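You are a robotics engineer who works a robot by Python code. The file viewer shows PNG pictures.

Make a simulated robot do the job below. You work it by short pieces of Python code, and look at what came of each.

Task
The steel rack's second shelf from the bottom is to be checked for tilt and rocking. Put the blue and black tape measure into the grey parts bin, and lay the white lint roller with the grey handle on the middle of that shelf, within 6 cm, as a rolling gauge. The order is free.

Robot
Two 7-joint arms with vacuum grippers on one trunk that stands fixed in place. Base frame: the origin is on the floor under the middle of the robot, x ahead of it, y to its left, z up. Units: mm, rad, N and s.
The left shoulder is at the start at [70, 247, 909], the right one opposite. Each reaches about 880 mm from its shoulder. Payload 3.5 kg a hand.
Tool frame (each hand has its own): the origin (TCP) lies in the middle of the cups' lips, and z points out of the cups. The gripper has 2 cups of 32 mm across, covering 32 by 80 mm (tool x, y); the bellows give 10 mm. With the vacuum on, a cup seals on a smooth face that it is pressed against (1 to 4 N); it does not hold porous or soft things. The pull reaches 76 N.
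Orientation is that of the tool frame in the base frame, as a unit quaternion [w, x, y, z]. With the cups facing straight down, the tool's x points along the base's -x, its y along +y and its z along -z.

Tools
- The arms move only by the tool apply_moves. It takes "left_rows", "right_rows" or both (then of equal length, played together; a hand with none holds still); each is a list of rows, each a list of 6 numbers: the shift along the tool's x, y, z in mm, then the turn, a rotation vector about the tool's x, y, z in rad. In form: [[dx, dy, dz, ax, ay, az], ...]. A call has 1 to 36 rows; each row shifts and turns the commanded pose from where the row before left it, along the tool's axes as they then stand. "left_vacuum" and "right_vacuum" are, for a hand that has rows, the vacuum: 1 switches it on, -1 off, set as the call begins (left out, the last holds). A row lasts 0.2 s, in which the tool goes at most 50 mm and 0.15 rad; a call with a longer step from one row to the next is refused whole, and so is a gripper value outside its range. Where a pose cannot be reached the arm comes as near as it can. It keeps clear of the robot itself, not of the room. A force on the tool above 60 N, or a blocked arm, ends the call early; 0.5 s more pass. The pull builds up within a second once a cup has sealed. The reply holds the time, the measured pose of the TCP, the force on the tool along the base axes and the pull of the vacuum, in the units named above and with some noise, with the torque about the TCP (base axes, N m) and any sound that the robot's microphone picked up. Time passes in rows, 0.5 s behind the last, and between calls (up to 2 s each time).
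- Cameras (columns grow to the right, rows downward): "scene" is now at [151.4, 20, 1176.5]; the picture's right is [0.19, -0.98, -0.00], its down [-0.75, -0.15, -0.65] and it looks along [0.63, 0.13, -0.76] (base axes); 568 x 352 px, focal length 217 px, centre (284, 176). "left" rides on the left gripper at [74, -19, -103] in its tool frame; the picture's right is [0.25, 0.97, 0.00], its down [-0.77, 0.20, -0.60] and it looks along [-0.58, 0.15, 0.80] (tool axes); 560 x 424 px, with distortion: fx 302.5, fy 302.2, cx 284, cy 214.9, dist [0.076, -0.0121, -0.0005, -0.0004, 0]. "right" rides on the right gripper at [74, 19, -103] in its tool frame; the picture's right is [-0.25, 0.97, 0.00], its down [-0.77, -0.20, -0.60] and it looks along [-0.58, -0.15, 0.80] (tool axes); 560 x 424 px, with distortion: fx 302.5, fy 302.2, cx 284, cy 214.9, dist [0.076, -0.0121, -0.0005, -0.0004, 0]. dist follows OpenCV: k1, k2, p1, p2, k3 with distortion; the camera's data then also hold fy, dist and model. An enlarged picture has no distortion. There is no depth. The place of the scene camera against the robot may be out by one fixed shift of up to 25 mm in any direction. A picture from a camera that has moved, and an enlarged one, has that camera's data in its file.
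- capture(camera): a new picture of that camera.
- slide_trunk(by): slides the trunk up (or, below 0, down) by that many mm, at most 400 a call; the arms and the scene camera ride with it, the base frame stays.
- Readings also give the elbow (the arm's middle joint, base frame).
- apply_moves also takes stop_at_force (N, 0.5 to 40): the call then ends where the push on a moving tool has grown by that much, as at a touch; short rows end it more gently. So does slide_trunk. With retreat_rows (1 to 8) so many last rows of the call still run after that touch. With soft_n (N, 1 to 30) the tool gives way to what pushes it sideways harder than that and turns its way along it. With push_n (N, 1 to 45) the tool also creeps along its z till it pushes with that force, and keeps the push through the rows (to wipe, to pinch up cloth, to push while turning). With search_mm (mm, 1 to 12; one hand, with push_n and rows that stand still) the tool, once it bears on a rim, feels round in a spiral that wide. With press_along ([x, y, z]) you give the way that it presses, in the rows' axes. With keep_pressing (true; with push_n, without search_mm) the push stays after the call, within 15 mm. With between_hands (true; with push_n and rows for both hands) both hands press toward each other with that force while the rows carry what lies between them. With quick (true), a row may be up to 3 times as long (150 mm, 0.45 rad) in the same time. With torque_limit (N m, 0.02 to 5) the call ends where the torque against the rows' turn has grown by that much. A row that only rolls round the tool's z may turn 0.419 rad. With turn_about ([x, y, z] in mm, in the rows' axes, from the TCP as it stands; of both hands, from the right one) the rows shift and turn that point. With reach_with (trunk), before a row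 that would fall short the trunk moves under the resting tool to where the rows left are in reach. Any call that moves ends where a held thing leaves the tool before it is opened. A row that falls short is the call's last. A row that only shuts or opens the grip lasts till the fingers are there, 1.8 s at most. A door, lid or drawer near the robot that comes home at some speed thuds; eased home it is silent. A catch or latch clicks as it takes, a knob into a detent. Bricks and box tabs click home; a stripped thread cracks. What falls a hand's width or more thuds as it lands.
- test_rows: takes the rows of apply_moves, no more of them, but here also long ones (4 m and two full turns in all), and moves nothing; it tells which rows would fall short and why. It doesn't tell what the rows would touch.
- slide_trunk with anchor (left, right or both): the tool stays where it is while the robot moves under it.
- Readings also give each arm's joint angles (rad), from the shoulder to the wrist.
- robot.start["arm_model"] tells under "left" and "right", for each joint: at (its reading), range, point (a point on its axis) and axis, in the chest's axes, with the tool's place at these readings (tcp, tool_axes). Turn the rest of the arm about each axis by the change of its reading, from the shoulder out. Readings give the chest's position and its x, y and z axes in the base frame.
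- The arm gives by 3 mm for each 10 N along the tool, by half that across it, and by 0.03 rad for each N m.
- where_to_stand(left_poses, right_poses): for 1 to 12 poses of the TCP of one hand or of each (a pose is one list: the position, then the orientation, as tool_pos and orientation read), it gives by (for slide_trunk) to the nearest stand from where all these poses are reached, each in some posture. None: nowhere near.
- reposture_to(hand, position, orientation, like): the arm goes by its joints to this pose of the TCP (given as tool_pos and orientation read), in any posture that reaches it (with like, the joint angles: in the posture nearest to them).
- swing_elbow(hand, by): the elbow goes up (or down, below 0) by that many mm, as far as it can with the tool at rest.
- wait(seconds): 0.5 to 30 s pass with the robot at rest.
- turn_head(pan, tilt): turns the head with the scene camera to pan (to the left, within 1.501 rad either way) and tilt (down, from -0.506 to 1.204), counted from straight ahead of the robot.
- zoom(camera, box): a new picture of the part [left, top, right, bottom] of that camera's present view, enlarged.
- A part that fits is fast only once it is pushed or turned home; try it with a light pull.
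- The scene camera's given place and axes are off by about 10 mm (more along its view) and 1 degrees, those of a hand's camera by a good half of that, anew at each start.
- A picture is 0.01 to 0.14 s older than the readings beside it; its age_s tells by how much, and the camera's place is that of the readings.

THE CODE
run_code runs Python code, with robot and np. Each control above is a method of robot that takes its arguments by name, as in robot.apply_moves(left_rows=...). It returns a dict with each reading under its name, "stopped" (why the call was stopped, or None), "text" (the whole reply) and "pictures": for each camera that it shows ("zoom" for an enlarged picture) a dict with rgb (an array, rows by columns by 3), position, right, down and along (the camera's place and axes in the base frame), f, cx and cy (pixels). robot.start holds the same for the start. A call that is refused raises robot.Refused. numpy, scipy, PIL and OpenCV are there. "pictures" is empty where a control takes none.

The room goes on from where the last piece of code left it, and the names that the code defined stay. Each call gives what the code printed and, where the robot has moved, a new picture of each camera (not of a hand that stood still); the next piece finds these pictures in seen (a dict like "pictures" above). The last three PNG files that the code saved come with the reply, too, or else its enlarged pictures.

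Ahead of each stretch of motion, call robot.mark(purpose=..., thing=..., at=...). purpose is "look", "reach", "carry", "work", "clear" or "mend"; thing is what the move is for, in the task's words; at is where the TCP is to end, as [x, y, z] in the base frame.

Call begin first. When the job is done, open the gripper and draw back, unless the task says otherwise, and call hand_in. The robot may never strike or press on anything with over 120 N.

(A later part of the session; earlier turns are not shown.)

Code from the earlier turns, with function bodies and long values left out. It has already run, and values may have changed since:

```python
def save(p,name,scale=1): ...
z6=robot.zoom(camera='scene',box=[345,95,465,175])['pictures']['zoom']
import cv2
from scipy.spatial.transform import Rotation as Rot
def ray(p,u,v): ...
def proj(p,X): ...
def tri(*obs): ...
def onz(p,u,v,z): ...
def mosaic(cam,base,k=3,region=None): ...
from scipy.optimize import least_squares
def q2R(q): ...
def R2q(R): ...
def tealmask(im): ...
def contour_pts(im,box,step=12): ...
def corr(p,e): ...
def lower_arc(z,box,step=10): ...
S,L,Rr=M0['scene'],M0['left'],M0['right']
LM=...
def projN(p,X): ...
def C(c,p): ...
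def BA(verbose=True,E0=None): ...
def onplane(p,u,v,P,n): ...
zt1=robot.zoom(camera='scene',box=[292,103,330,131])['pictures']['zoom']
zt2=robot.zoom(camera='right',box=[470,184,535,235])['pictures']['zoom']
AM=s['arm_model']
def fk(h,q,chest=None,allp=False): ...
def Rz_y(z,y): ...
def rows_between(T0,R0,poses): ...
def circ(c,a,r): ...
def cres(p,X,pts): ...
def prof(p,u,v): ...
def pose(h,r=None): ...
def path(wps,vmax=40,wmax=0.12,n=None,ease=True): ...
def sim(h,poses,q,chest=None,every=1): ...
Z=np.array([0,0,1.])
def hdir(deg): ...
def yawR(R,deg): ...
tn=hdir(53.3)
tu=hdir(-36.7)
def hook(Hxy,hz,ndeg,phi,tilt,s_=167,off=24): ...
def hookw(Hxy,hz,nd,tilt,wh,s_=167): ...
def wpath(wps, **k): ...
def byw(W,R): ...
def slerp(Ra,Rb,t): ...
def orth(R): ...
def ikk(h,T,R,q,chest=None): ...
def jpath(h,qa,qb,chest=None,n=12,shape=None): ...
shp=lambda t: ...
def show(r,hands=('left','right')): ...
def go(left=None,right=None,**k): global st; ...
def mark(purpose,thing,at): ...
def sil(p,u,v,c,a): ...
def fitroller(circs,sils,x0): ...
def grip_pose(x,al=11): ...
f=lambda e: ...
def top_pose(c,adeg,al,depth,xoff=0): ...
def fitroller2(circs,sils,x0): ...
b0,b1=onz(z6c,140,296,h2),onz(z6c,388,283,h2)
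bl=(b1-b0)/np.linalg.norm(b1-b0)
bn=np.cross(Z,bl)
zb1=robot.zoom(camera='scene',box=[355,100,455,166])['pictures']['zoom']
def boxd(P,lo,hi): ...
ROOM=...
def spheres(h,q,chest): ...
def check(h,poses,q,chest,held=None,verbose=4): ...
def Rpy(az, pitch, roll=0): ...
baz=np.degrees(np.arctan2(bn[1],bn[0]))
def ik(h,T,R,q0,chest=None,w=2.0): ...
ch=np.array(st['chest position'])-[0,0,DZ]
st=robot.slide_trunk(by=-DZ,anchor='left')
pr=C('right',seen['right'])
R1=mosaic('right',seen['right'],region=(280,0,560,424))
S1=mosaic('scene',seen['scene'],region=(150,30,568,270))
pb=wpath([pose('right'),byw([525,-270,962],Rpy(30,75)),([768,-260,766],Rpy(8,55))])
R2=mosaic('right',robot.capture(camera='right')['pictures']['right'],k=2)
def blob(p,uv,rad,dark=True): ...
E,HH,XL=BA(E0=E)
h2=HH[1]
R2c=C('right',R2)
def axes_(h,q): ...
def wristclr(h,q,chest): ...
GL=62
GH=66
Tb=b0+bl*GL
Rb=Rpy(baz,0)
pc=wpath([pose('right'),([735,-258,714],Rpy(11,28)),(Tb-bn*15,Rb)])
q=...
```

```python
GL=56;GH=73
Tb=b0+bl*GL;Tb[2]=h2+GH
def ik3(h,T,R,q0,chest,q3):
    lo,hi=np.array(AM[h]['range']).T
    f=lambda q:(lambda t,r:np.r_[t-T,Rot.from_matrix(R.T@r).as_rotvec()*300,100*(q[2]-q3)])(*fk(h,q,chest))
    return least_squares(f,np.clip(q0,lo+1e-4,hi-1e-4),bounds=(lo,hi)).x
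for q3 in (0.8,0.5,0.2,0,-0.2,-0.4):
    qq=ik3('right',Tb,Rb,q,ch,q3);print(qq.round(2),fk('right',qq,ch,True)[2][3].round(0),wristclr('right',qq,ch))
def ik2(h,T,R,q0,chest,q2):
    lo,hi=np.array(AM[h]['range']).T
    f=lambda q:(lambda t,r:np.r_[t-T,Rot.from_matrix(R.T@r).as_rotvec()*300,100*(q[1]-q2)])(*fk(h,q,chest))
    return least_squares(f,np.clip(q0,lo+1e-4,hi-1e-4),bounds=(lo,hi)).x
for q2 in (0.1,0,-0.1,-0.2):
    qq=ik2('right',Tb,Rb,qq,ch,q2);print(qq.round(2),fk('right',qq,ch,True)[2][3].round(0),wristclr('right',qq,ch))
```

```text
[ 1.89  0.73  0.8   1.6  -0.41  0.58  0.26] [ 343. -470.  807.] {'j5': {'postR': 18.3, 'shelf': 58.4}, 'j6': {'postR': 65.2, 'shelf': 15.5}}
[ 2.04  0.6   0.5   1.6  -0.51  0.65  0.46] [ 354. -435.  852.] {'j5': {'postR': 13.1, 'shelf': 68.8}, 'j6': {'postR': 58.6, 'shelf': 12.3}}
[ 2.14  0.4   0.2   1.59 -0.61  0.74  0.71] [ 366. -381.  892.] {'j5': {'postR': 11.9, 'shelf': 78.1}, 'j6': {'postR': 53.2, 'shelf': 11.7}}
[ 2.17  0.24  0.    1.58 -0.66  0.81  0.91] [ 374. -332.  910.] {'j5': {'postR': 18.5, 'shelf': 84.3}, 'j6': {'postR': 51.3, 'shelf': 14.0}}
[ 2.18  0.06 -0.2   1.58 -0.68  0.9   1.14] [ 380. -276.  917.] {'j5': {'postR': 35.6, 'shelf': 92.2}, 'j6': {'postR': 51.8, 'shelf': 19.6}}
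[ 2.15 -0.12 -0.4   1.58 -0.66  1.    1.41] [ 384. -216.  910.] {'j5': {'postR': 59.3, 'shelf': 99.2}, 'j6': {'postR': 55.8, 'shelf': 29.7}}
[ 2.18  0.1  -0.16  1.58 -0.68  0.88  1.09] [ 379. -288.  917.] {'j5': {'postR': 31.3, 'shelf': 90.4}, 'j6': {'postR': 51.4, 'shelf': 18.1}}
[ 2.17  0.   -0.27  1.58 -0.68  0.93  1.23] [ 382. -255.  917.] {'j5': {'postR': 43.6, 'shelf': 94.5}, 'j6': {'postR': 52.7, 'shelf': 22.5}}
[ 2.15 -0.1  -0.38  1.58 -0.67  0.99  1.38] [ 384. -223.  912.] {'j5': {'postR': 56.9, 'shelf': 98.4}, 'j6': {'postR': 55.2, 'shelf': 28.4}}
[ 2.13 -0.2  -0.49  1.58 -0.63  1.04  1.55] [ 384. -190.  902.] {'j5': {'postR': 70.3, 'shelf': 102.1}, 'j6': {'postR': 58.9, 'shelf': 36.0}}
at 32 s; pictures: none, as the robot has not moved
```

```python
pc=wpath([pose('right'),([733,-254,716],Rpy(11,28)),(Tb-bn*15,Rb)])
mark('reach','grey parts bin',Tb)
go(right=pc);
za=robot.zoom(camera='scene',box=[360,50,568,180])['pictures']['zoom'];save(za,'a.png',2.5)
R3=mosaic('right',robot.capture(camera='right')['pictures']['right'],k=2);save(R3,'b.png')
```

```text
t 34.9 stopped: None
  right_tool_pos [754.2, -250.3, 668.5]
  right_orientation [0.437, 0.436, 0.557, 0.556]
  right_contact_force [1.3, -0.2, 0.6]
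  right_wrist_torque [-0.03, 0.04, 0.0]
  right_pull 0.1
  right_joint angles [2.035, 0.661, 0.541, 1.66, -0.517, 0.648, 0.379]
  right_elbow [341.0, -452.9, 843.7]
  right joints allow a turn about the tool's z of [3.142, -3.84]
  trunk travel left (down, up) [-235.0, 605.0]
  chest position [0.8, -0.6, 737.9]
  head pan, tilt [0.194, 0.867]
right miss [-1.503  0.587 -1.967] [-0.002 -0.     0.002]
at 35 s; pictures: scene, right, a.png, b.png
```

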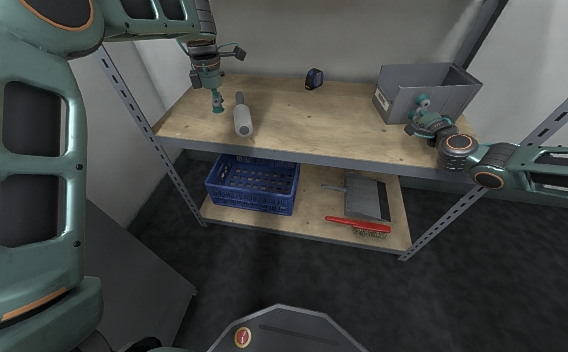

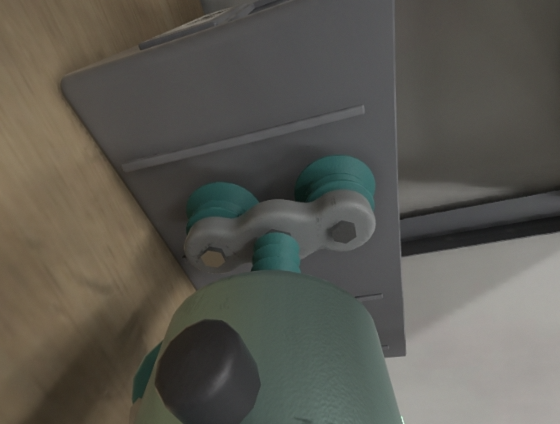

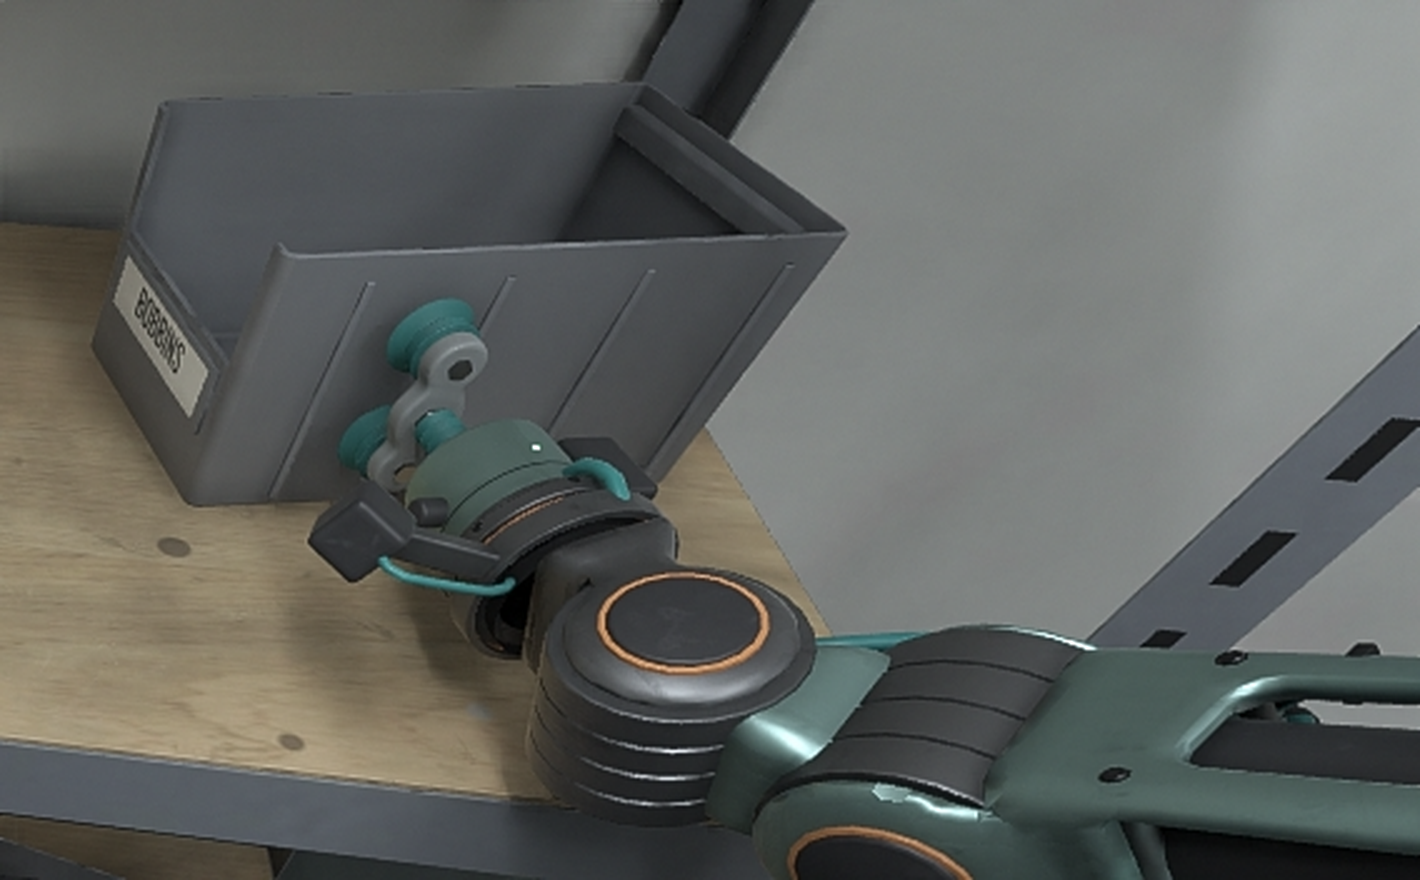

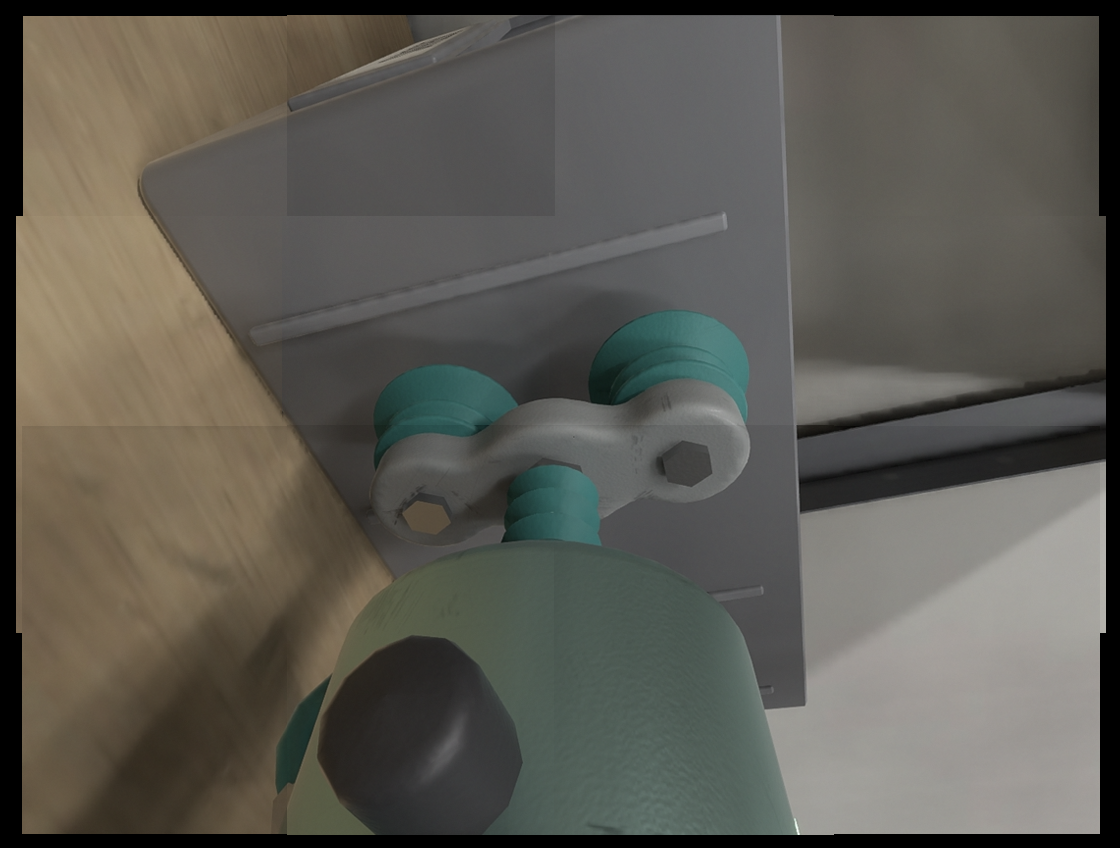

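```python
R3c=C('right',R3);zac=C('scene',za);zb1c=C('scene',zb1);T,R=pose('right')
W=[]
for n,obs in [('rib1t',[(R3c,724,221),(zac,369/2.5,284/2.5),(R2c,394,209),(zb1c,519/2.5,534/2.5)]),('rib1b',[(R3c,253,337),(zac,272/2.5,495/2.5),(R2c,300,176),(zb1c,388/2.5,824/2.5)]),
 ('rib3t',[(R3c,762,591),(zac,651/2.5,271/2.5),(zb1c,973/2.5,511/2.5)]),('rib4t',[(R3c,772,690),(zac,790/2.5,265/2.5),(zb1c,1198/2.5,500/2.5)]),('D',[(R3c,805,706),(zac,847/2.5,233/2.5),(zb1c,1291/2.5,453/2.5)])]:
    X,e=tri(*obs);W.append(X);print(n,X,e,R.T@(X-T))
```

```text
rib1t [ 762.287 -222.846  708.719] [1.08  0.88  0.294 0.269] [24.657 40.272 14.385]
rib1b [ 761.922 -222.546  605.631] [1.104 0.777 1.184 0.742] [ 25.24  -62.815  14.126]
rib3t [ 789.759 -336.026  708.999] [0.701 0.513 0.387] [-91.809  40.32   14.105]
rib4t [ 803.646 -392.467  708.975] [0.425 0.471 0.349] [-149.933   40.181   14.147]
D [ 810.094 -409.446  720.8  ] [0.593 0.536 0.142] [-167.983   51.97    16.362]
at 35 s; pictures: none, as the robot has not moved
```

```python
st=robot.apply_moves(right_rows=[[0,1,5,0,0,0],[0,1,7,0,0,0],[0,0,6,0,0,0],[0,0,4,0,0,0],[0,0,2,0,0,0]]+[[0]*6]*3,right_vacuum=1);show(st,['right'])
```

```text
t 36.5 stopped: None
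  right_tool_pos [778.7, -245.1, 671.8]
  right_orientation [0.438, 0.435, 0.556, 0.557]
  right_contact_force [-0.6, -0.7, -0.4]
  right_mean force [-0.25, -0.09, 0.23]
  right_wrist_torque [-0.01, -0.09, -0.02]
  right_pull 75.7
  right_joint angles [2.002, 0.613, 0.571, 1.564, -0.476, 0.62, 0.435]
  right_elbow [353.4, -440.5, 840.1]
  right joints allow a turn about the tool's z of [3.665, -3.665]
  trunk travel left (down, up) [-235.0, 605.0]
  chest position [0.6, -0.7, 737.9]
  head pan, tilt [0.194, 0.867]
at 37 s; pictures: scene, right
```

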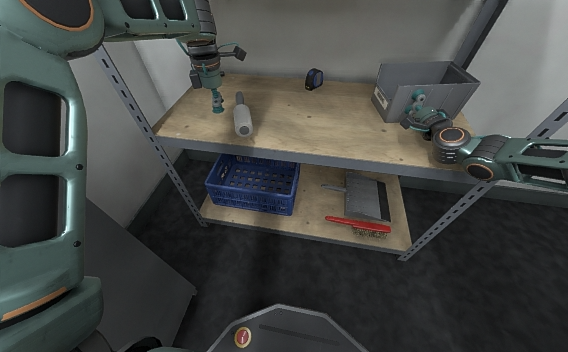

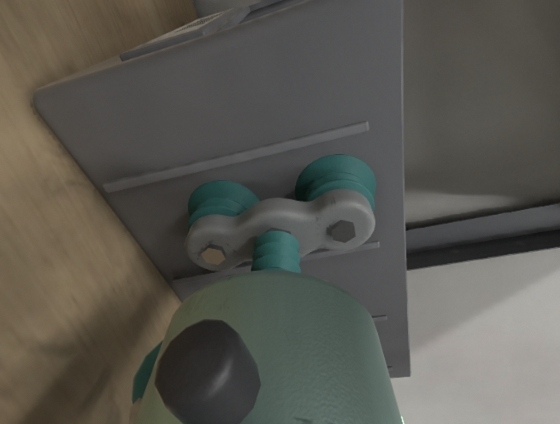

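```python
R4=mosaic('right',seen['right'],k=2);Tgrip,Rgrip=pose('right');qgrip=st['right_joint angles']
t1,t2=C('scene',zt1),C('right',zt2)
cp=[tri((t1,a[0]/2,a[1]/2),(t2,b[0]/2,b[1]/2))[0] for a,b in [((625,281),(639,491)),((711,230),(499,626)),((605,503),(431,279)),((688,452),(303,408))]]
tc=np.mean(cp,0)+tn*19.2;print('tape',tc)
ROOM['tape']=([928,24,590],[1008,96,673]);ROOM['roller']=([610,205,590],[845,340,652])
BINC=np.array([[xx,yy,zz] for xx in np.linspace(65,-168,8) for yy in (-75,-12,50) for zz in (0,75,148)],float)
pd_=path([pose('right'),(Tgrip-bn*12-bl*8+Z*35,Rb),([772,-185,745],Rpy(10,0,65)),([795,-105,752],Rpy(5,0,140)),([835,-25,750],Rpy(3,0,180))],wmax=0.13)
check('right',pd_,st['right_joint angles'],ch,BINC,verbose=0)
print(len(pd_),robot.test_rows(right_rows=rows_between(*pose('right'),pd_))['text'])
mark('carry','grey parts bin, to draw the tape measure within reach',pd_[-1][0])
go(right=pd_);
za=robot.zoom(camera='scene',box=[230,10,410,125])['pictures']['zoom'];save(za,'a.png',2.5)
R5=mosaic('right',robot.capture(camera='right')['pictures']['right'],k=2);save(R5,'b.png')
```

```text
tape [967.701  60.134 635.516]
{'shelf': (35.9, 'wrist', 0), 'postR': (15.4, 'j5', 0), 'shelf/held': (11.2, 'held', 0), 'postRB/held': (49.9, 'held', 0), 'wall/held': (55.8, 'held', 27), 'tape/held': (27.0, 'held', 27), 'roller/held': (78.6, 'held', 27)}
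28 every row is in reach
t 42.6 stopped: None
  right_tool_pos [835.5, -25.4, 750.7]
  right_orientation [-0.512, 0.512, -0.489, 0.486]
  right_contact_force [-0.3, 0.3, -3.0]
  right_wrist_torque [-0.23, 0.3, 0.03]
  right_pull 75.7
  right_joint angles [2.149, -0.258, 0.363, 1.124, 0.431, 0.574, -1.503]
  right_elbow [373.8, -146.4, 901.5]
  right joints allow a turn about the tool's z of [6.283, -0.349]
  trunk travel left (down, up) [-235.0, 605.0]
  chest position [0.6, 0.7, 739.3]
  head pan, tilt [0.194, 0.867]
right miss [ 0.5 -0.4  0.7] [ 0.003  0.003 -0.003]
at 43 s; pictures: scene, right, a.png, b.png
```

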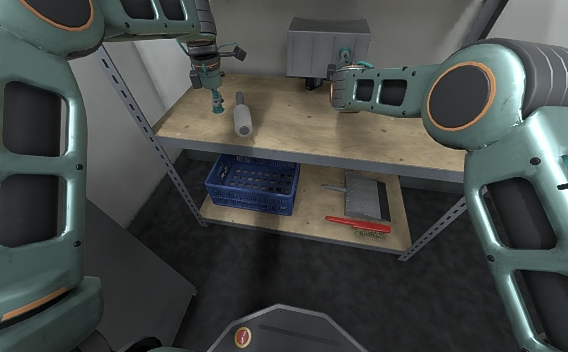

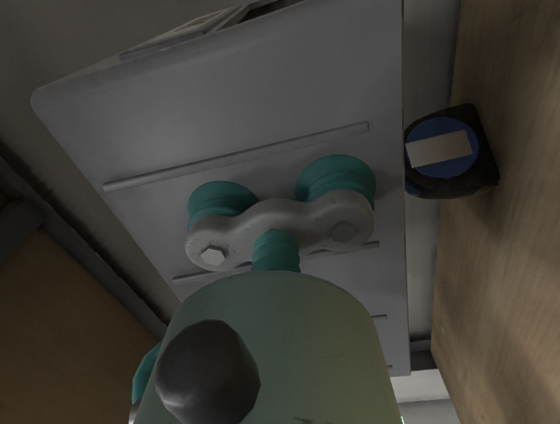

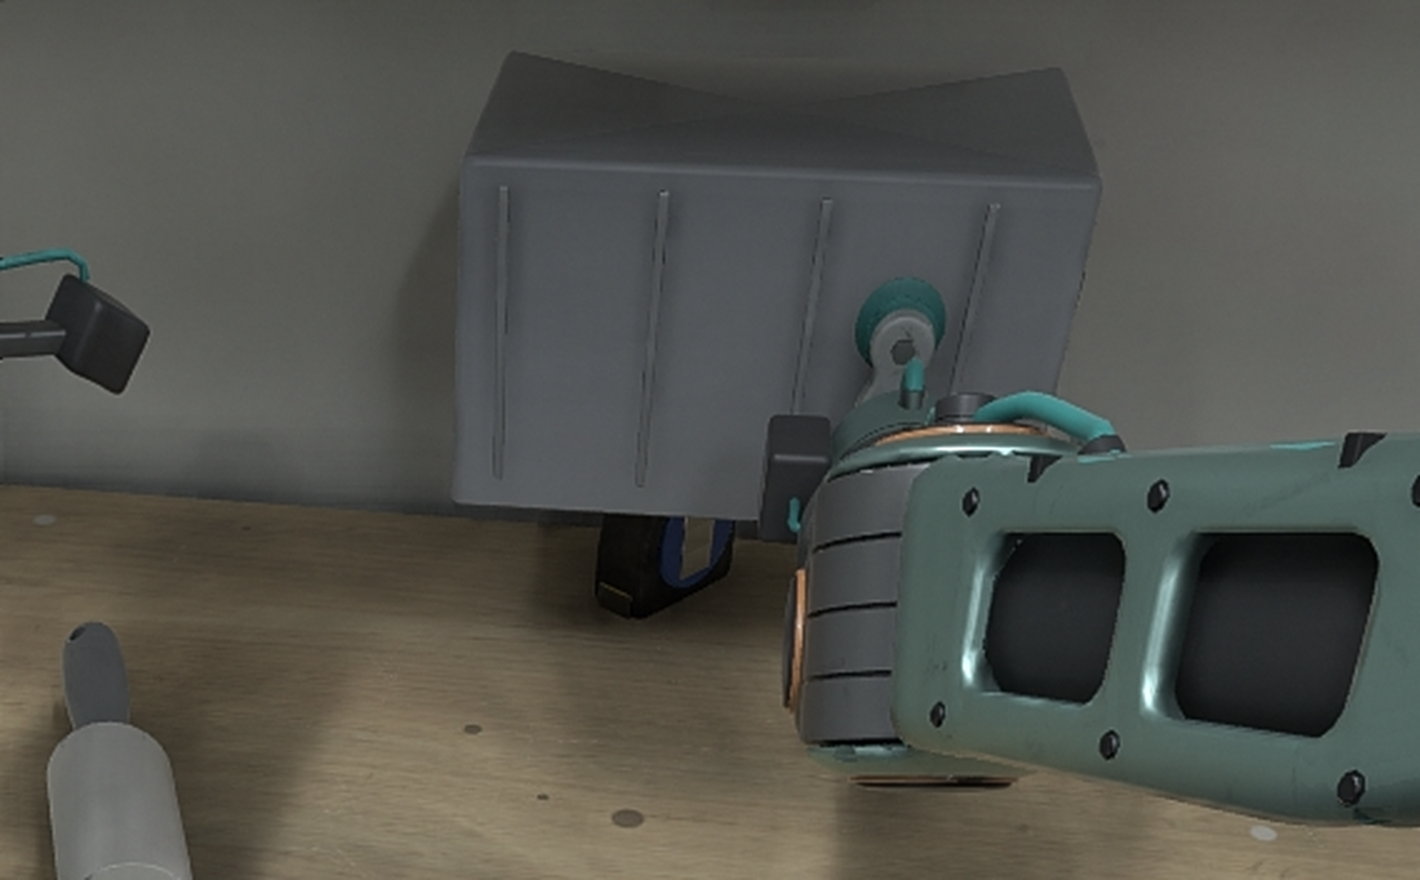

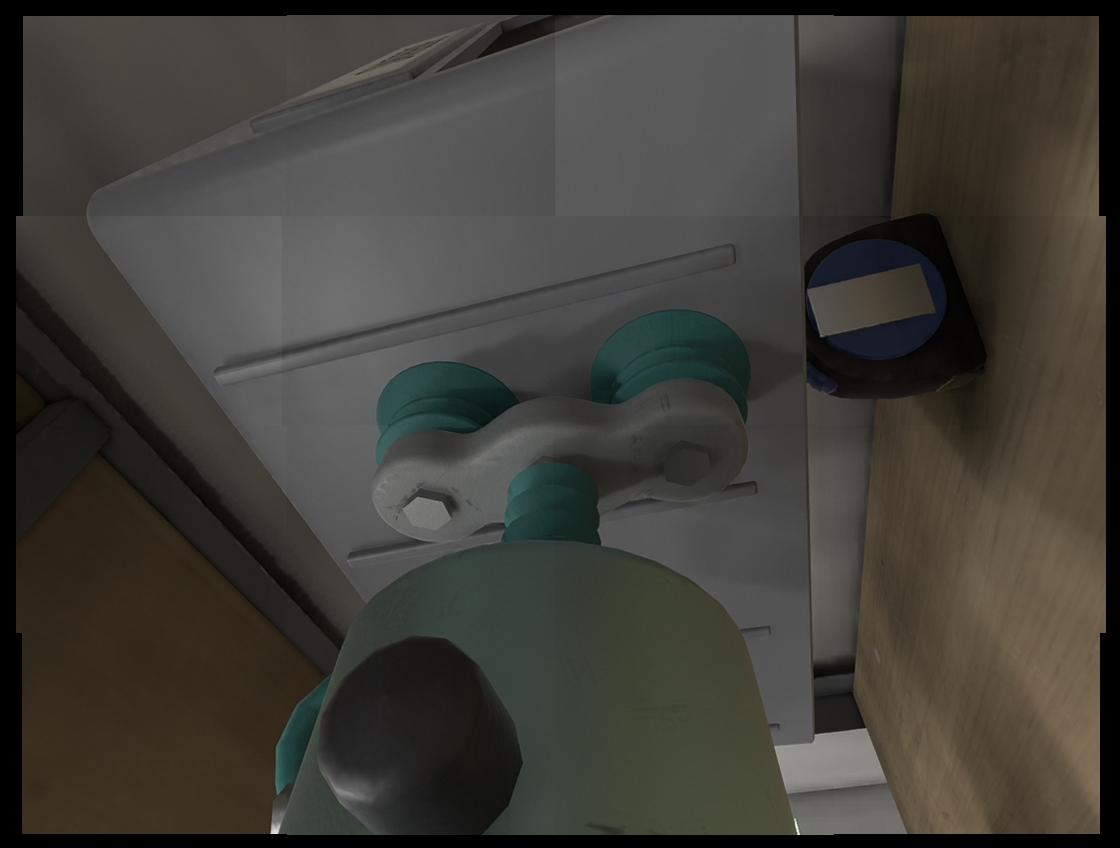

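```python
R5c=C('right',R5);zac=C('scene',za);T,R=pose('right')
cp=[]
for a,b,c_ in [((625,281),(639,491),(821,337)),((711,230),(499,626),(807,289)),((605,503),(431,279),(935,313)),((688,452),(303,408),(919,264))]:
    X,e=tri((t1,a[0]/2,a[1]/2),(t2,b[0]/2,b[1]/2),(R5c,*c_),(R5c,*c_));cp.append(X);print(X,e)
tc=np.mean(cp,0)+tn*19.2;print('tape',tc,'far corner',tc+tu*35+tn*17,onz(R5c,938,220,h2),onz(R5c,986,355,h2))
print('shelf back edge',onz(R5c,903,60,h2),onz(R5c,868,500,h2),onz(R5c,853,692,h2))
for u,v in [(512,52),(1060,68),(465,158),(1101,180)]:
    print(R.T@(onplane(zac,u/2.5,v/2.5,T+R@[0,-74.3,0],R[:,1])-T))
Lc=C('left',L);z6c=C('scene',z6);Rc=C('right',Rr)
w0=np.array([762.2,-222.7,0])+bn*2
for n,p,u,v in [('far rim',R2c,841,20),('far rim',R2c,853,250),('far rim L',Lc,100,660),('far rim S',zb1c,600/2.5,146/2.5),('far rim R',Rc,1100,749),('near rim S',zb1c,800/2.5,475/2.5)]:print(n,(onz(p,u,v,720.6)-w0)@bn)
```

```text
[947.169  50.747 659.05 ] [1.299 0.412 0.739 0.739]
[964.522  37.643 659.112] [1.379 0.45  0.803 0.803]
[946.306  50.327 615.355] [1.603 0.115 0.778 0.778]
[963.639  37.309 615.129] [1.491 0.096 0.783 0.783]
tape [966.883  59.401 637.161] far corner [1005.105   52.114  637.161] [989.17   32.862 597.467] [939.625  70.735 597.467]
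shelf back edge [1034.131  -21.739  597.467] [1034.792  258.902  597.467] [1034.86   544.853  597.467]
[-160.679  -74.3    130.59 ]
[ 58.089 -74.3   126.477]
[-163.524  -74.3     -5.766]
[ 57.266 -74.3    -8.838]
far rim 150.05335118147906
far rim 150.35067929604418
far rim L 146.77051541626477
far rim S 147.22101617950136
far rim R 148.2327758964227
near rim S 1.5031076959312133
at 43 s; pictures: none, as the robot has not moved
```

```python
Rd=Rpy(1.5,3,180)
pe=path([pose('right'),([866,-22,748],Rd),([873.5,-22,738],Rd)],n=4)+[(np.array([873.5,-22,z]),Rd) for z in (728,718,706,694,682,674,h2+73)]
BINC=np.array([[xx,yy,zz] for xx in np.linspace(65,-168,8) for yy in (-75,-12,50) for zz in (0,152)],float)
del ROOM['tape']
check('right',pe,st['right_joint angles'],ch,BINC,verbose=0)
print('far inner rim',pe[-1][0]+Rd@[-75,49,147])
mark('reach','blue and black tape measure, with the bin as a rake',pe[-1][0])
go(right=pe,stop_at_force=4);
```

```text
{'shelf': (32.9, 'wrist', 10), 'shelf/held': (15.1, 'held', 10), 'wall/held': (11.1, 'held', 3), 'roller/held': (62.9, 'held', 7)}
far inner rim [1015.721   56.75   613.841]
t 47.5 stopped: None
  right_tool_pos [872.7, -22.7, 670.3]
  right_orientation [-0.496, 0.521, -0.502, 0.48]
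  right_contact_force [0.0, 0.4, -3.7]
  right_wrist_torque [-0.22, 0.27, 0.03]
  right_pull 75.3
  right_joint angles [1.885, -0.278, 0.339, 0.826, 0.386, 0.515, -1.611]
  right_elbow [403.7, -136.5, 816.5]
  right joints allow a turn about the tool's z of [6.283, -0.698]
  trunk travel left (down, up) [-235.0, 605.0]
  chest position [0.6, 0.7, 739.5]
  head pan, tilt [0.194, 0.867]
right miss [-0.8   -0.7   -0.167] [-0.002 -0.005  0.009]
at 48 s; pictures: scene, right
```

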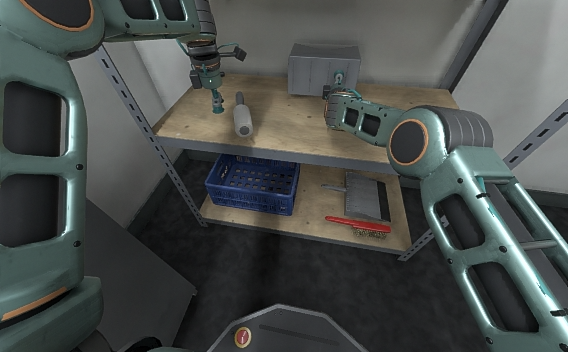

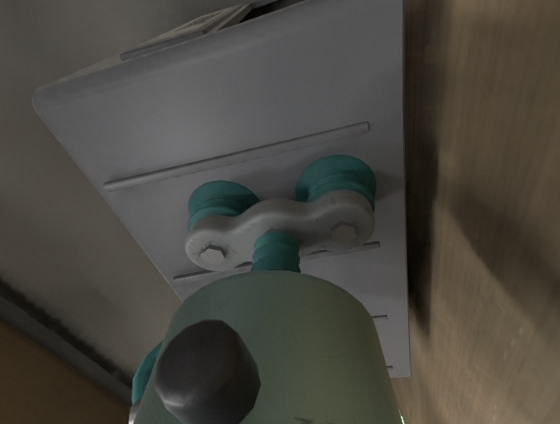

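```python
FW=np.array([-75,49,147.])
def dragp(xy,az,z=h2+17):
    R=Rpy(az,3,180);return np.array([xy[0],xy[1],z])-R@FW,R
pf=path([pose('right'),dragp([975,42],3),dragp([900,8],11),dragp([790,-35],16)],vmax=16,wmax=0.06)
check('right',pf,st['right_joint angles'],ch,BINC,verbose=6)
print(len(pf),robot.test_rows(right_rows=rows_between(*pose('right'),pf))['text'])
mark('work','blue and black tape measure, drawn within reach',pf[-1][0])
go(right=pf);
```

```text
0 [868. -25. 670.] err 0.0 [ 1.91 -0.27  0.34  0.87  0.39  0.54 -1.6 ] elb [ 402. -142.  824.]
6 [795. -75. 671.] err 0.0 [ 2.16 -0.16  0.26  1.44  0.2   0.81 -1.55] elb [ 378. -183.  911.]
12 [ 715. -127.  671.] err 0.0 [ 2.33 -0.17 -0.    1.83 -0.26  1.02 -1.68] elb [ 347. -185.  958.]
16 [ 672. -147.  671.] err 0.0 [ 2.36 -0.25 -0.17  1.98 -0.57  1.13 -1.8 ] elb [ 335. -162.  965.]
{'shelf': (31.9, 'wrist', 0), 'shelf/held': (15.4, 'held', 4), 'wall/held': (16.6, 'held', 0), 'roller/held': (63.5, 'held', 0)}
17 every row is in reach
t 51.4 stopped: None
  right_tool_pos [671.5, -145.7, 671.3]
  right_orientation [-0.549, 0.577, -0.438, 0.417]
  right_contact_force [-0.3, -0.2, -3.5]
  right_wrist_torque [-0.24, 0.21, -0.04]
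  right_pull 75.7
  right_joint angles [2.374, -0.164, -0.091, 1.99, -0.543, 1.115, -1.894]
  right_elbow [336.3, -188.8, 973.1]
  right joints allow a turn about the tool's z of [6.283, -0.349]
  trunk travel left (down, up) [-235.0, 605.0]
  chest position [0.6, 0.5, 739.2]
  head pan, tilt [0.194, 0.867]
right miss [-0.526  1.151  0.207] [ 0.    -0.003 -0.007]
at 51 s; pictures: scene, right
```

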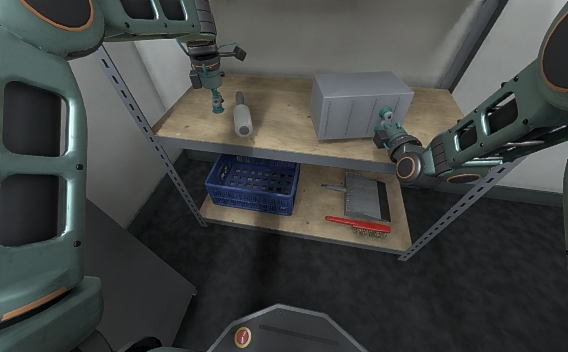

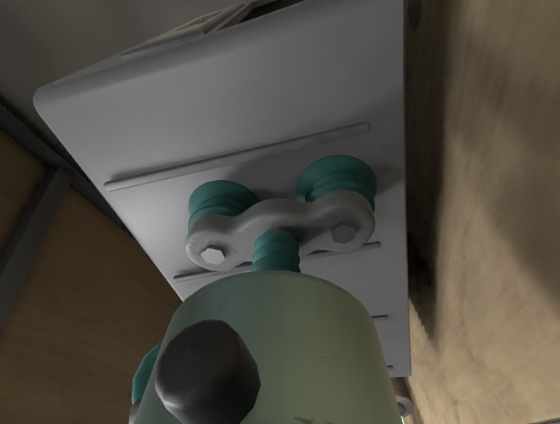

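```python
T,R=pose('right');zf=hdir(16)
pg=path([(T,R),(T+zf*12+Z*4,R),(T+zf*28+Z*40,R),(T+zf*42+Z*100,Rpy(16,0,180))],vmax=28)
mark('carry','grey parts bin, back to its place',Tgrip)
go(right=pg);
za=robot.zoom(camera='scene',box=[300,80,400,145])['pictures']['zoom'];save(za,'a.png',2)
zt3=robot.zoom(camera='right',box=[380,160,560,360])['pictures']['zoom'];save(zt3,'b.png',2)
```

```text
t 53.2 stopped: None
  right_tool_pos [712.2, -133.6, 770.9]
  right_orientation [-0.563, 0.566, -0.429, 0.423]
  right_contact_force [-0.9, -0.3, -2.8]
  right_wrist_torque [-0.28, 0.22, 0.03]
  right_pull 76.0
  right_joint angles [2.529, -0.106, 0.014, 1.848, -0.325, 0.874, -1.742]
  right_elbow [298.6, -209.9, 1012.1]
  right joints allow a turn about the tool's z of [6.283, -0.349]
  trunk travel left (down, up) [-235.0, 605.0]
  chest position [0.6, 0.6, 739.2]
  head pan, tilt [0.194, 0.867]
right miss [ 0.327  0.523 -0.4  ] [ 0.002  0.009 -0.001]
at 53 s; pictures: scene, right, a.png, b.png
```

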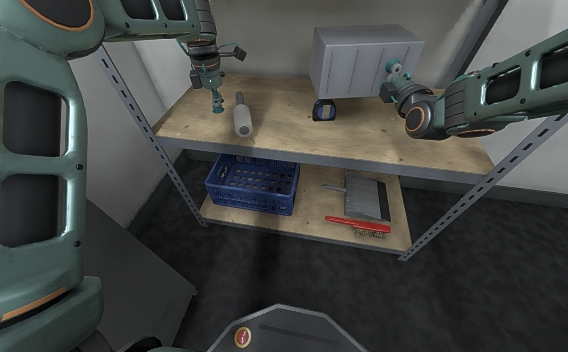

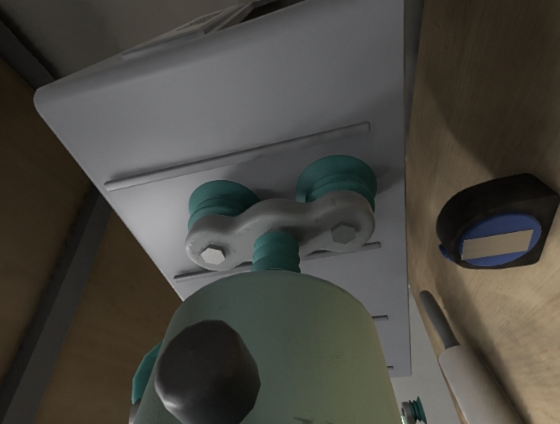

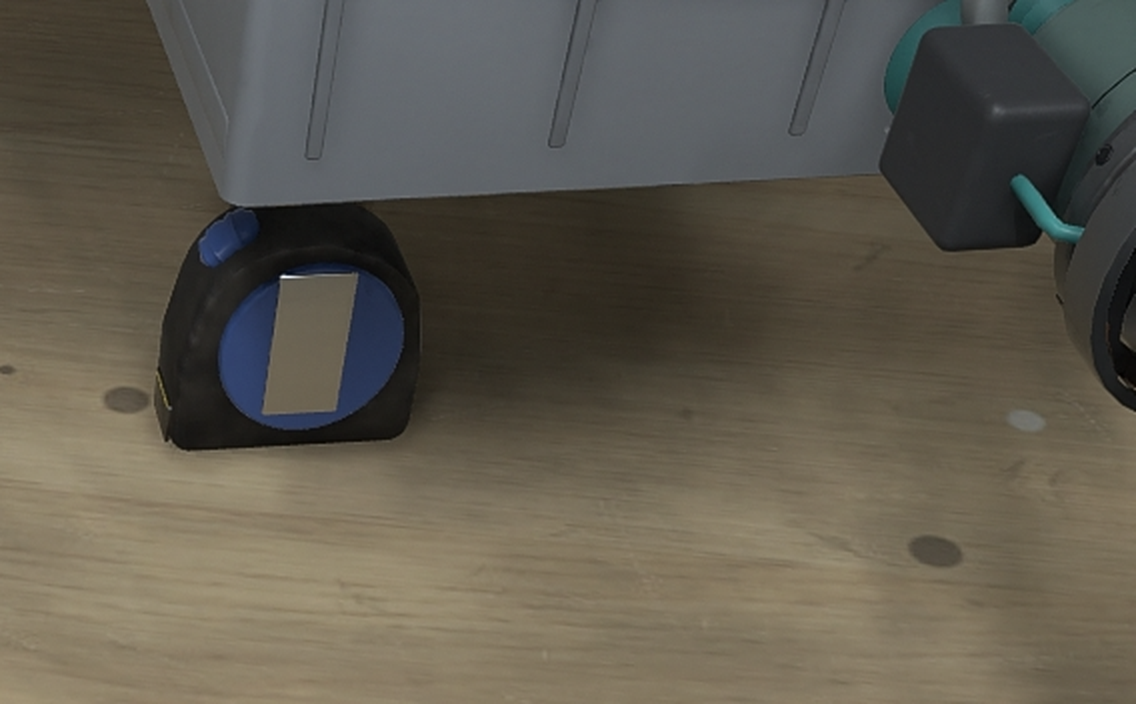

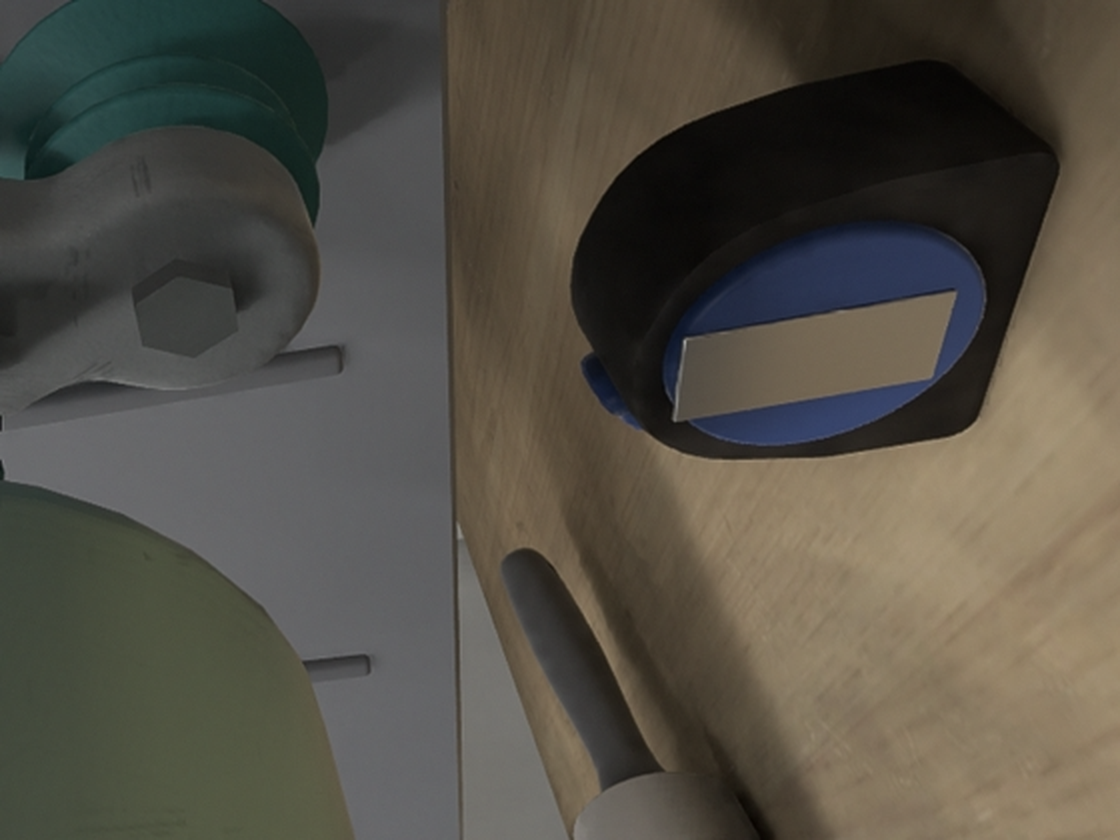

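```python
zac=C('scene',za);t3=C('right',zt3)
cp=[]
for a,b in [((281,277),(677,421)),((357,275),(687,339)),((262,415),(935,377)),((336,411),(957,292))]:
    X,e=tri((zac,a[0]/2,a[1]/2),(t3,b[0]/2,b[1]/2),(t3,b[0]/2,b[1]/2));cp.append(X);print(X,e)
clip=np.mean(cp,0);uu=(cp[1]+cp[3]-cp[0]-cp[2]);print(clip,np.degrees(np.arctan2(uu[1],uu[0]))+90)
e1,e2=onz(t3,981/2,415/2,h2),onz(t3,1058/2,175/2,h2);uu=e2-e1;print(e1,e2,np.degrees(np.arctan2(uu[1],uu[0]))+90)
e1,e2=onz(zac,190/2,450/2,h2),onz(zac,395/2,439/2,h2);uu=e2-e1;print(e1,e2,np.degrees(np.arctan2(uu[1],uu[0]))+90)
# hand + tape as points (tool frame), tape on the -y cup
ang=np.linspace(0,2*np.pi,20,endpoint=False)
def ring(r,z,y=0):return np.stack([r*np.cos(ang),y+r*np.sin(ang),z+0*ang],1)
def boxp(lo,hi):return np.array([[a,b,c] for a in np.linspace(lo[0],hi[0],3) for b in np.linspace(lo[1],hi[1],3) for c in np.linspace(lo[2],hi[2],3)])
HAND=np.vstack([ring(16,z,y) for z in(0,-15,-30) for y in(-24,24)]+[ring(29,z) for z in np.arange(-55,-106,-8)]+[ring(38,z) for z in np.arange(-108,-140,-8)]+[ring(50,z) for z in np.arange(-140,-220,-15)]+[boxp([-49,-17,-100],[-29,17,-66]),boxp([55,0,-150],[95,40,-103]),boxp([-4,-46,-75],[4,-30,-45])])
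TAPE=np.vstack([ring(36,z,-24) for z in(2,18,37)]+[[[sx*35,-24-38,z] for sx in(-1,1) for z in(2,37)]])
Bo=np.array([762.2,-222.7,0])+bn*2-bl*40;Bo[2]=h2   # bin's near-left bottom corner at the start
WALLS=[([0,0,0],[233,3,123]),([0,147,0],[233,150,123]),([0,0,0],[4,150,68]),([0,0,0],[4,12,123]),([218,0,0],[233,150,123])]
def binclr(pts,Bo):
    L_=(pts-Bo)@np.stack([bl,bn,Z],1);return min(boxd(L_,*w).min() for w in WALLS)
shR=np.array([70.5,-246,739.2])
for shift in (0,15,25):
  for dz in (0,60):
    B1=Bo-bn*shift;res=[]
    for pitch in (50,55,60,65,70):
      for az in (-20,-5,14):
        R=Rpy(az,pitch);low=(TAPE@R.T)[:,2].min()
        for wy in range(-320,-190,15):
            wz=h2+4-low-R[2,2]*190;wx=shR[0]+np.sqrt(686**2-(wy-shR[1])**2-(wz-shR[2]-dz)**2);T=np.array([wx,wy,wz])+R[:,2]*190
            res.append((round(min(binclr(T+HAND@R.T,B1),binclr(T+TAPE@R.T,B1)),1),pitch,az,wy,T.round(0)))
    res.sort(key=lambda r:-r[0]);print(shift,dz,res[:3])
```

```text
[739.858  14.845 657.693] [0.389 0.194 0.194]
[745.373  -5.874 657.514] [0.067 0.033 0.033]
[739.464  14.803 613.008] [0.329 0.165 0.165]
[744.553  -6.261 613.68 ] [0.03  0.015 0.015]
[742.312   4.378 635.474] 14.2393358688294
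[739.587  36.025 597.467] [755.121 -20.368 597.467] 15.400633049510617
[741.626  34.579 597.467] [757.014 -25.452 597.467] 14.377572312400318
0 0 [(np.float64(11.1), 55, -5, -215, array([ 859., -224.,  667.])), (np.float64(9.3), 50, -5, -230, array([ 874., -241.,  670.])), (np.float64(8.6), 50, -20, -200, array([ 865., -242.,  670.]))]
0 60 [(np.float64(12.7), 55, -5, -230, array([ 864., -239.,  667.])), (np.float64(12.7), 55, -5, -215, array([ 864., -224.,  667.])), (np.float64(12.0), 55, 14, -245, array([ 862., -219.,  667.]))]
15 0 [(np.float64(14.8), 55, -20, -200, array([ 852., -237.,  667.])), (np.float64(14.6), 55, -5, -260, array([ 860., -269.,  667.])), (np.float64(14.5), 55, -5, -245, array([ 860., -254.,  667.]))]
15 60 [(np.float64(17.4), 60, -5, -230, array([ 850., -238.,  665.])), (np.float64(15.8), 60, 14, -245, array([ 848., -222.,  665.])), (np.float64(15.4), 55, -20, -230, array([ 858., -267.,  667.]))]
25 0 [(np.float64(16.8), 60, -5, -245, array([ 845., -253.,  665.])), (np.float64(16.7), 60, -20, -215, array([ 839., -247.,  665.])), (np.float64(16.2), 55, -20, -245, array([ 854., -282.,  667.]))]
25 60 [(np.float64(18.6), 60, -20, -230, array([ 845., -262.,  665.])), (np.float64(18.1), 60, -20, -215, array([ 844., -247.,  665.])), (np.float64(16.3), 60, -5, -275, array([ 850., -283.,  665.]))]
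at 53 s; pictures: none, as the robot has not moved
```

```python
ROOM['tape']=([738,-32,590],[785,50,676])
Tp=Tgrip-bn*17
ph=path([pose('right'),([735,-165,775],Rpy(15,0,120)),([752,-215,755],Rpy(14,0,50)),(Tp+Z*32,Rpy(baz,0,0.5)),(Tp+Z*6,Rpy(baz,-0.3,0.5))],wmax=0.135)
q=check('right',ph,st['right_joint angles'],ch,BINC,verbose=7);print(wristclr('right',q,ch))
print(len(ph),robot.test_rows(right_rows=rows_between(*pose('right'),ph))['text'])
q=np.array(st['right_joint angles']);mn=1e9
for T,R in ph:
    q,e=ik('right',T,R,q,ch);mn=min(mn,min(min(v.values()) for v in wristclr('right',q,ch).values()))
print(mn);assert mn>10
go(right=ph);
```

```text
0 [ 713. -135.  771.] err 0.0 [ 2.52 -0.09  0.03  1.84 -0.32  0.87 -1.71] elb [ 301. -215. 1011.]
7 [ 733. -161.  775.] err 0.0 [ 2.44  0.23  0.26  1.78 -0.26  0.78 -1.17] elb [ 318. -322.  987.]
14 [ 747. -199.  765.] err 0.0 [ 2.29  0.52  0.5   1.73 -0.28  0.69 -0.58] elb [ 326. -411.  929.]
21 [ 759. -238.  738.] err 0.0 [ 2.1   0.72  0.74  1.68 -0.24  0.6   0.11] elb [ 325. -467.  863.]
25 [ 762. -249.  678.] err 0.0 [ 1.92  0.75  0.78  1.64 -0.42  0.6   0.25] elb [ 337. -474.  814.]
{'shelf': (29.9, 'wrist', 25), 'postR': (19.0, 'j5', 25), 'upper/held': (97.0, 'held', 9), 'shelf/held': (4.8, 'held', 25), 'postRB/held': (50.1, 'held', 22), 'wall/held': (91.9, 'held', 25), 'tape/held': (62.6, 'held', 0)}
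{'j5': {'postR': 22.0, 'shelf': 66.2}, 'j6': {'postR': 63.7, 'shelf': 22.4}}
26 every row is in reach
22.0
t 59.6 stopped: None
  right_tool_pos [762.8, -248.1, 677.9]
  right_orientation [0.441, 0.43, 0.558, 0.556]
  right_contact_force [0.1, 0.2, -2.7]
  right_wrist_torque [0.14, 0.23, 0.01]
  right_pull 75.4
  right_joint angles [1.923, 0.749, 0.784, 1.639, -0.415, 0.592, 0.246]
  right_elbow [335.8, -475.8, 812.2]
  right joints allow a turn about the tool's z of [3.665, -4.363]
  trunk travel left (down, up) [-235.0, 605.0]
  chest position [-0.3, -1.4, 738.8]
  head pan, tilt [0.194, 0.867]
right miss [0.618 1.018 0.1  ] [-0.005 -0.003  0.005]
at 60 s; pictures: scene, right
```

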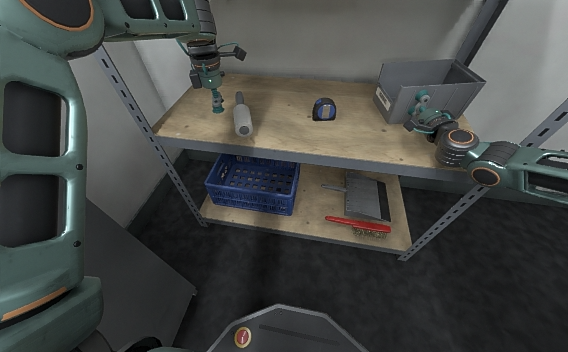

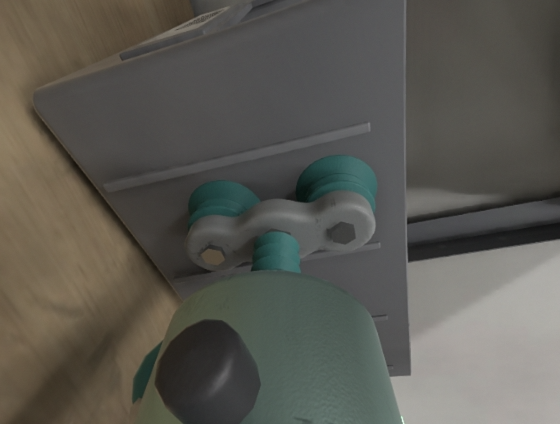

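```python
T,R=pose('right')
go(right=[(T-Z*d,Rb) for d in (2,4,5.5,6.5,7.2)],stop_at_force=3);
```

```text
t 60.8 stopped: None
  right_tool_pos [763.6, -248.7, 672.4]
  right_orientation [0.437, 0.439, 0.555, 0.555]
  right_contact_force [0.4, 0.3, -2.9]
  right_wrist_torque [0.15, 0.28, -0.03]
  right_pull 75.1
  right_joint angles [1.911, 0.745, 0.785, 1.635, -0.414, 0.602, 0.26]
  right_elbow [341.2, -472.3, 810.5]
  right joints allow a turn about the tool's z of [3.491, -4.363]
  trunk travel left (down, up) [-235.0, 605.0]
  chest position [-0.3, -1.4, 738.8]
  head pan, tilt [0.194, 0.867]
right miss [ 0.8 -0.6  1.7] [ 0.002  0.002 -0.004]
at 61 s; pictures: scene, right
```

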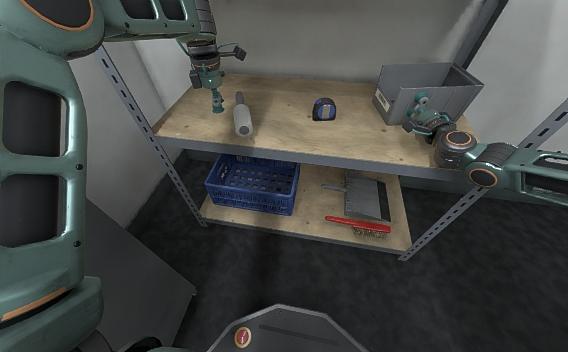

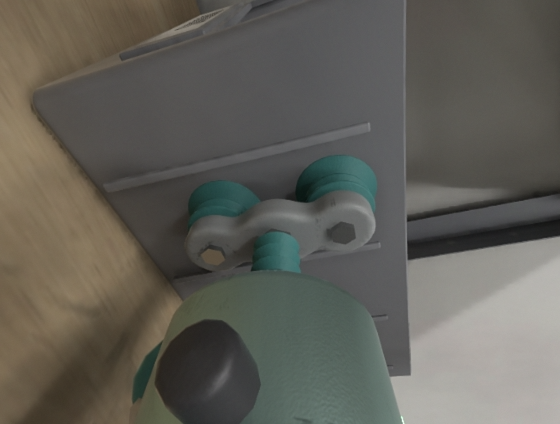

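```python
st=robot.apply_moves(right_rows=[[0,-0.8,0,0,0,0]]*3,stop_at_force=3);show(st,['right'])
taz=14.7;tnn=hdir(taz);Rt=Rpy(taz,1)
Tt=clip+Z*3+Rt[:,1]*24
T,R=pose('right')
pi_=path([(T,R),(T-bn*22+Z*3,R),([712,-120,680],Rt),(Tt-tnn*32+Z*3,Rt),(Tt-tnn*14,Rt)])
q=check('right',pi_+[(Tt,Rt),(Tt+tnn*8,Rt)],st['right_joint angles'],ch,verbose=3);print(wristclr('right',q,ch))
```

```text
t 62.1 stopped: stopped in row 3 (right hand): the force on the tool changed by as much as was asked; the commanded pose now lies on the row's line, as far along as the tool got
  right_tool_pos [762.6, -247.0, 671.2]
  right_orientation [0.438, 0.437, 0.555, 0.556]
  right_contact_force [0.2, 0.5, -1.8]
  right_wrist_torque [0.06, 0.22, 0.03]
  right_pull 75.5
  right_joint angles [1.911, 0.745, 0.784, 1.637, -0.417, 0.604, 0.257]
  right_elbow [341.2, -472.3, 810.5]
  right joints allow a turn about the tool's z of [3.491, -4.363]
  trunk travel left (down, up) [-234.0, 606.0]
  chest position [-0.4, -1.3, 738.8]
  head pan, tilt [0.194, 0.867]
  stopped in row 3 (right hand) the force on the tool changed by as much as was asked; the commanded pose now lies on the row's line, as far along as the tool got
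0 [ 751. -251.  673.] err 0.0 [ 1.92  0.77  0.77  1.69 -0.43  0.62  0.23] elb [ 332. -481.  812.]
3 [ 715. -170.  679.] err 0.0 [ 1.94  0.68  0.83  1.84 -0.38  0.83  0.23] elb [ 350. -455.  824.]
6 [712. -59. 676.] err 0.0 [ 1.86  0.45  0.99  1.78 -0.2   1.01  0.33] elb [ 394. -380.  817.]
9 [729.   1. 662.] err 0.0 [ 1.77  0.3   1.07  1.62 -0.13  1.02  0.36] elb [ 415. -327.  795.]
11 [750.   7. 662.] err 0.0 [ 1.75  0.27  1.08  1.53 -0.11  0.96  0.38] elb [ 419. -316.  789.]
{'shelf': (21.1, 'wrist', 11), 'postR': (25.5, 'j5', 0), 'tape': (-16.0, 'cup', 11)}
{'j5': {'postR': 242.9, 'shelf': 62.1}, 'j6': {'postR': 312.1, 'shelf': 11.0}}
at 62 s; pictures: scene
```

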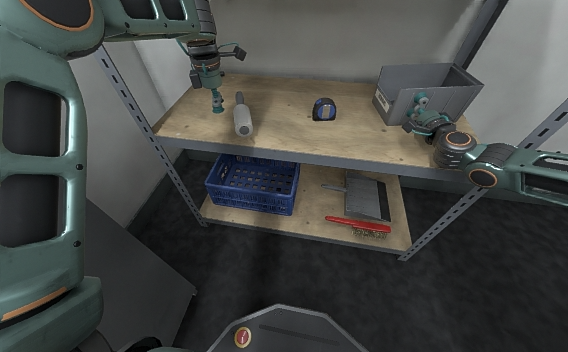

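```python
mark('clear','grey parts bin',T-bn*12)
st=robot.apply_moves(right_rows=[[0]*6]*3+[[0,0,-4,0,0,0],[0,1,-8,0,0,0]],right_vacuum=-1);show(st,['right'])
assert st['right_pull']<2
T,R=pose('right')
pi_=path([(T,R),(T-bn*14-bl*25+Z*3,R),([712,-120,678],Rt),(Tt-tnn*32+Z*3,Rt),(Tt-tnn*14,Rt)])
mark('reach','blue and black tape measure',Tt)
go(right=pi_);
zt4=robot.zoom(camera='right',box=[80,60,380,285])['pictures']['zoom'];save(zt4,'a.png',2)
za=robot.zoom(camera='scene',box=[280,80,400,190])['pictures']['zoom'];save(za,'b.png',2)
```

```text
t 64.6 stopped: None
  right_tool_pos [751.9, -251.0, 671.0]
  right_orientation [0.435, 0.44, 0.554, 0.558]
  right_contact_force [0.6, 0.0, 0.5]
  right_wrist_torque [0.04, 0.01, 0.02]
  right_pull 0.0
  right_joint angles [1.922, 0.773, 0.773, 1.684, -0.435, 0.616, 0.239]
  right_elbow [330.3, -479.8, 810.4]
  right joints allow a turn about the tool's z of [3.491, -4.538]
  trunk travel left (down, up) [-234.0, 606.0]
  chest position [-0.5, -1.2, 738.8]
  head pan, tilt [0.194, 0.867]
t 66.8 stopped: None
  right_tool_pos [727.3, 0.5, 662.4]
  right_orientation [0.43, 0.436, 0.563, 0.556]
  right_contact_force [1.0, -0.8, -0.4]
  right_wrist_torque [0.01, -0.01, 0.01]
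  right_pull 0.0
  right_joint angles [1.784, 0.298, 1.056, 1.628, -0.127, 1.031, 0.377]
  right_elbow [414.7, -329.1, 796.1]
  right joints allow a turn about the tool's z of [4.363, -2.443]
  trunk travel left (down, up) [-234.0, 606.0]
  chest position [-0.5, -1.1, 738.9]
  head pan, tilt [0.194, 0.867]
right miss [-1.875 -0.432 -0.07 ] [ 0.002 -0.004 -0.003]
at 67 s; pictures: scene, right, a.png, b.png
```

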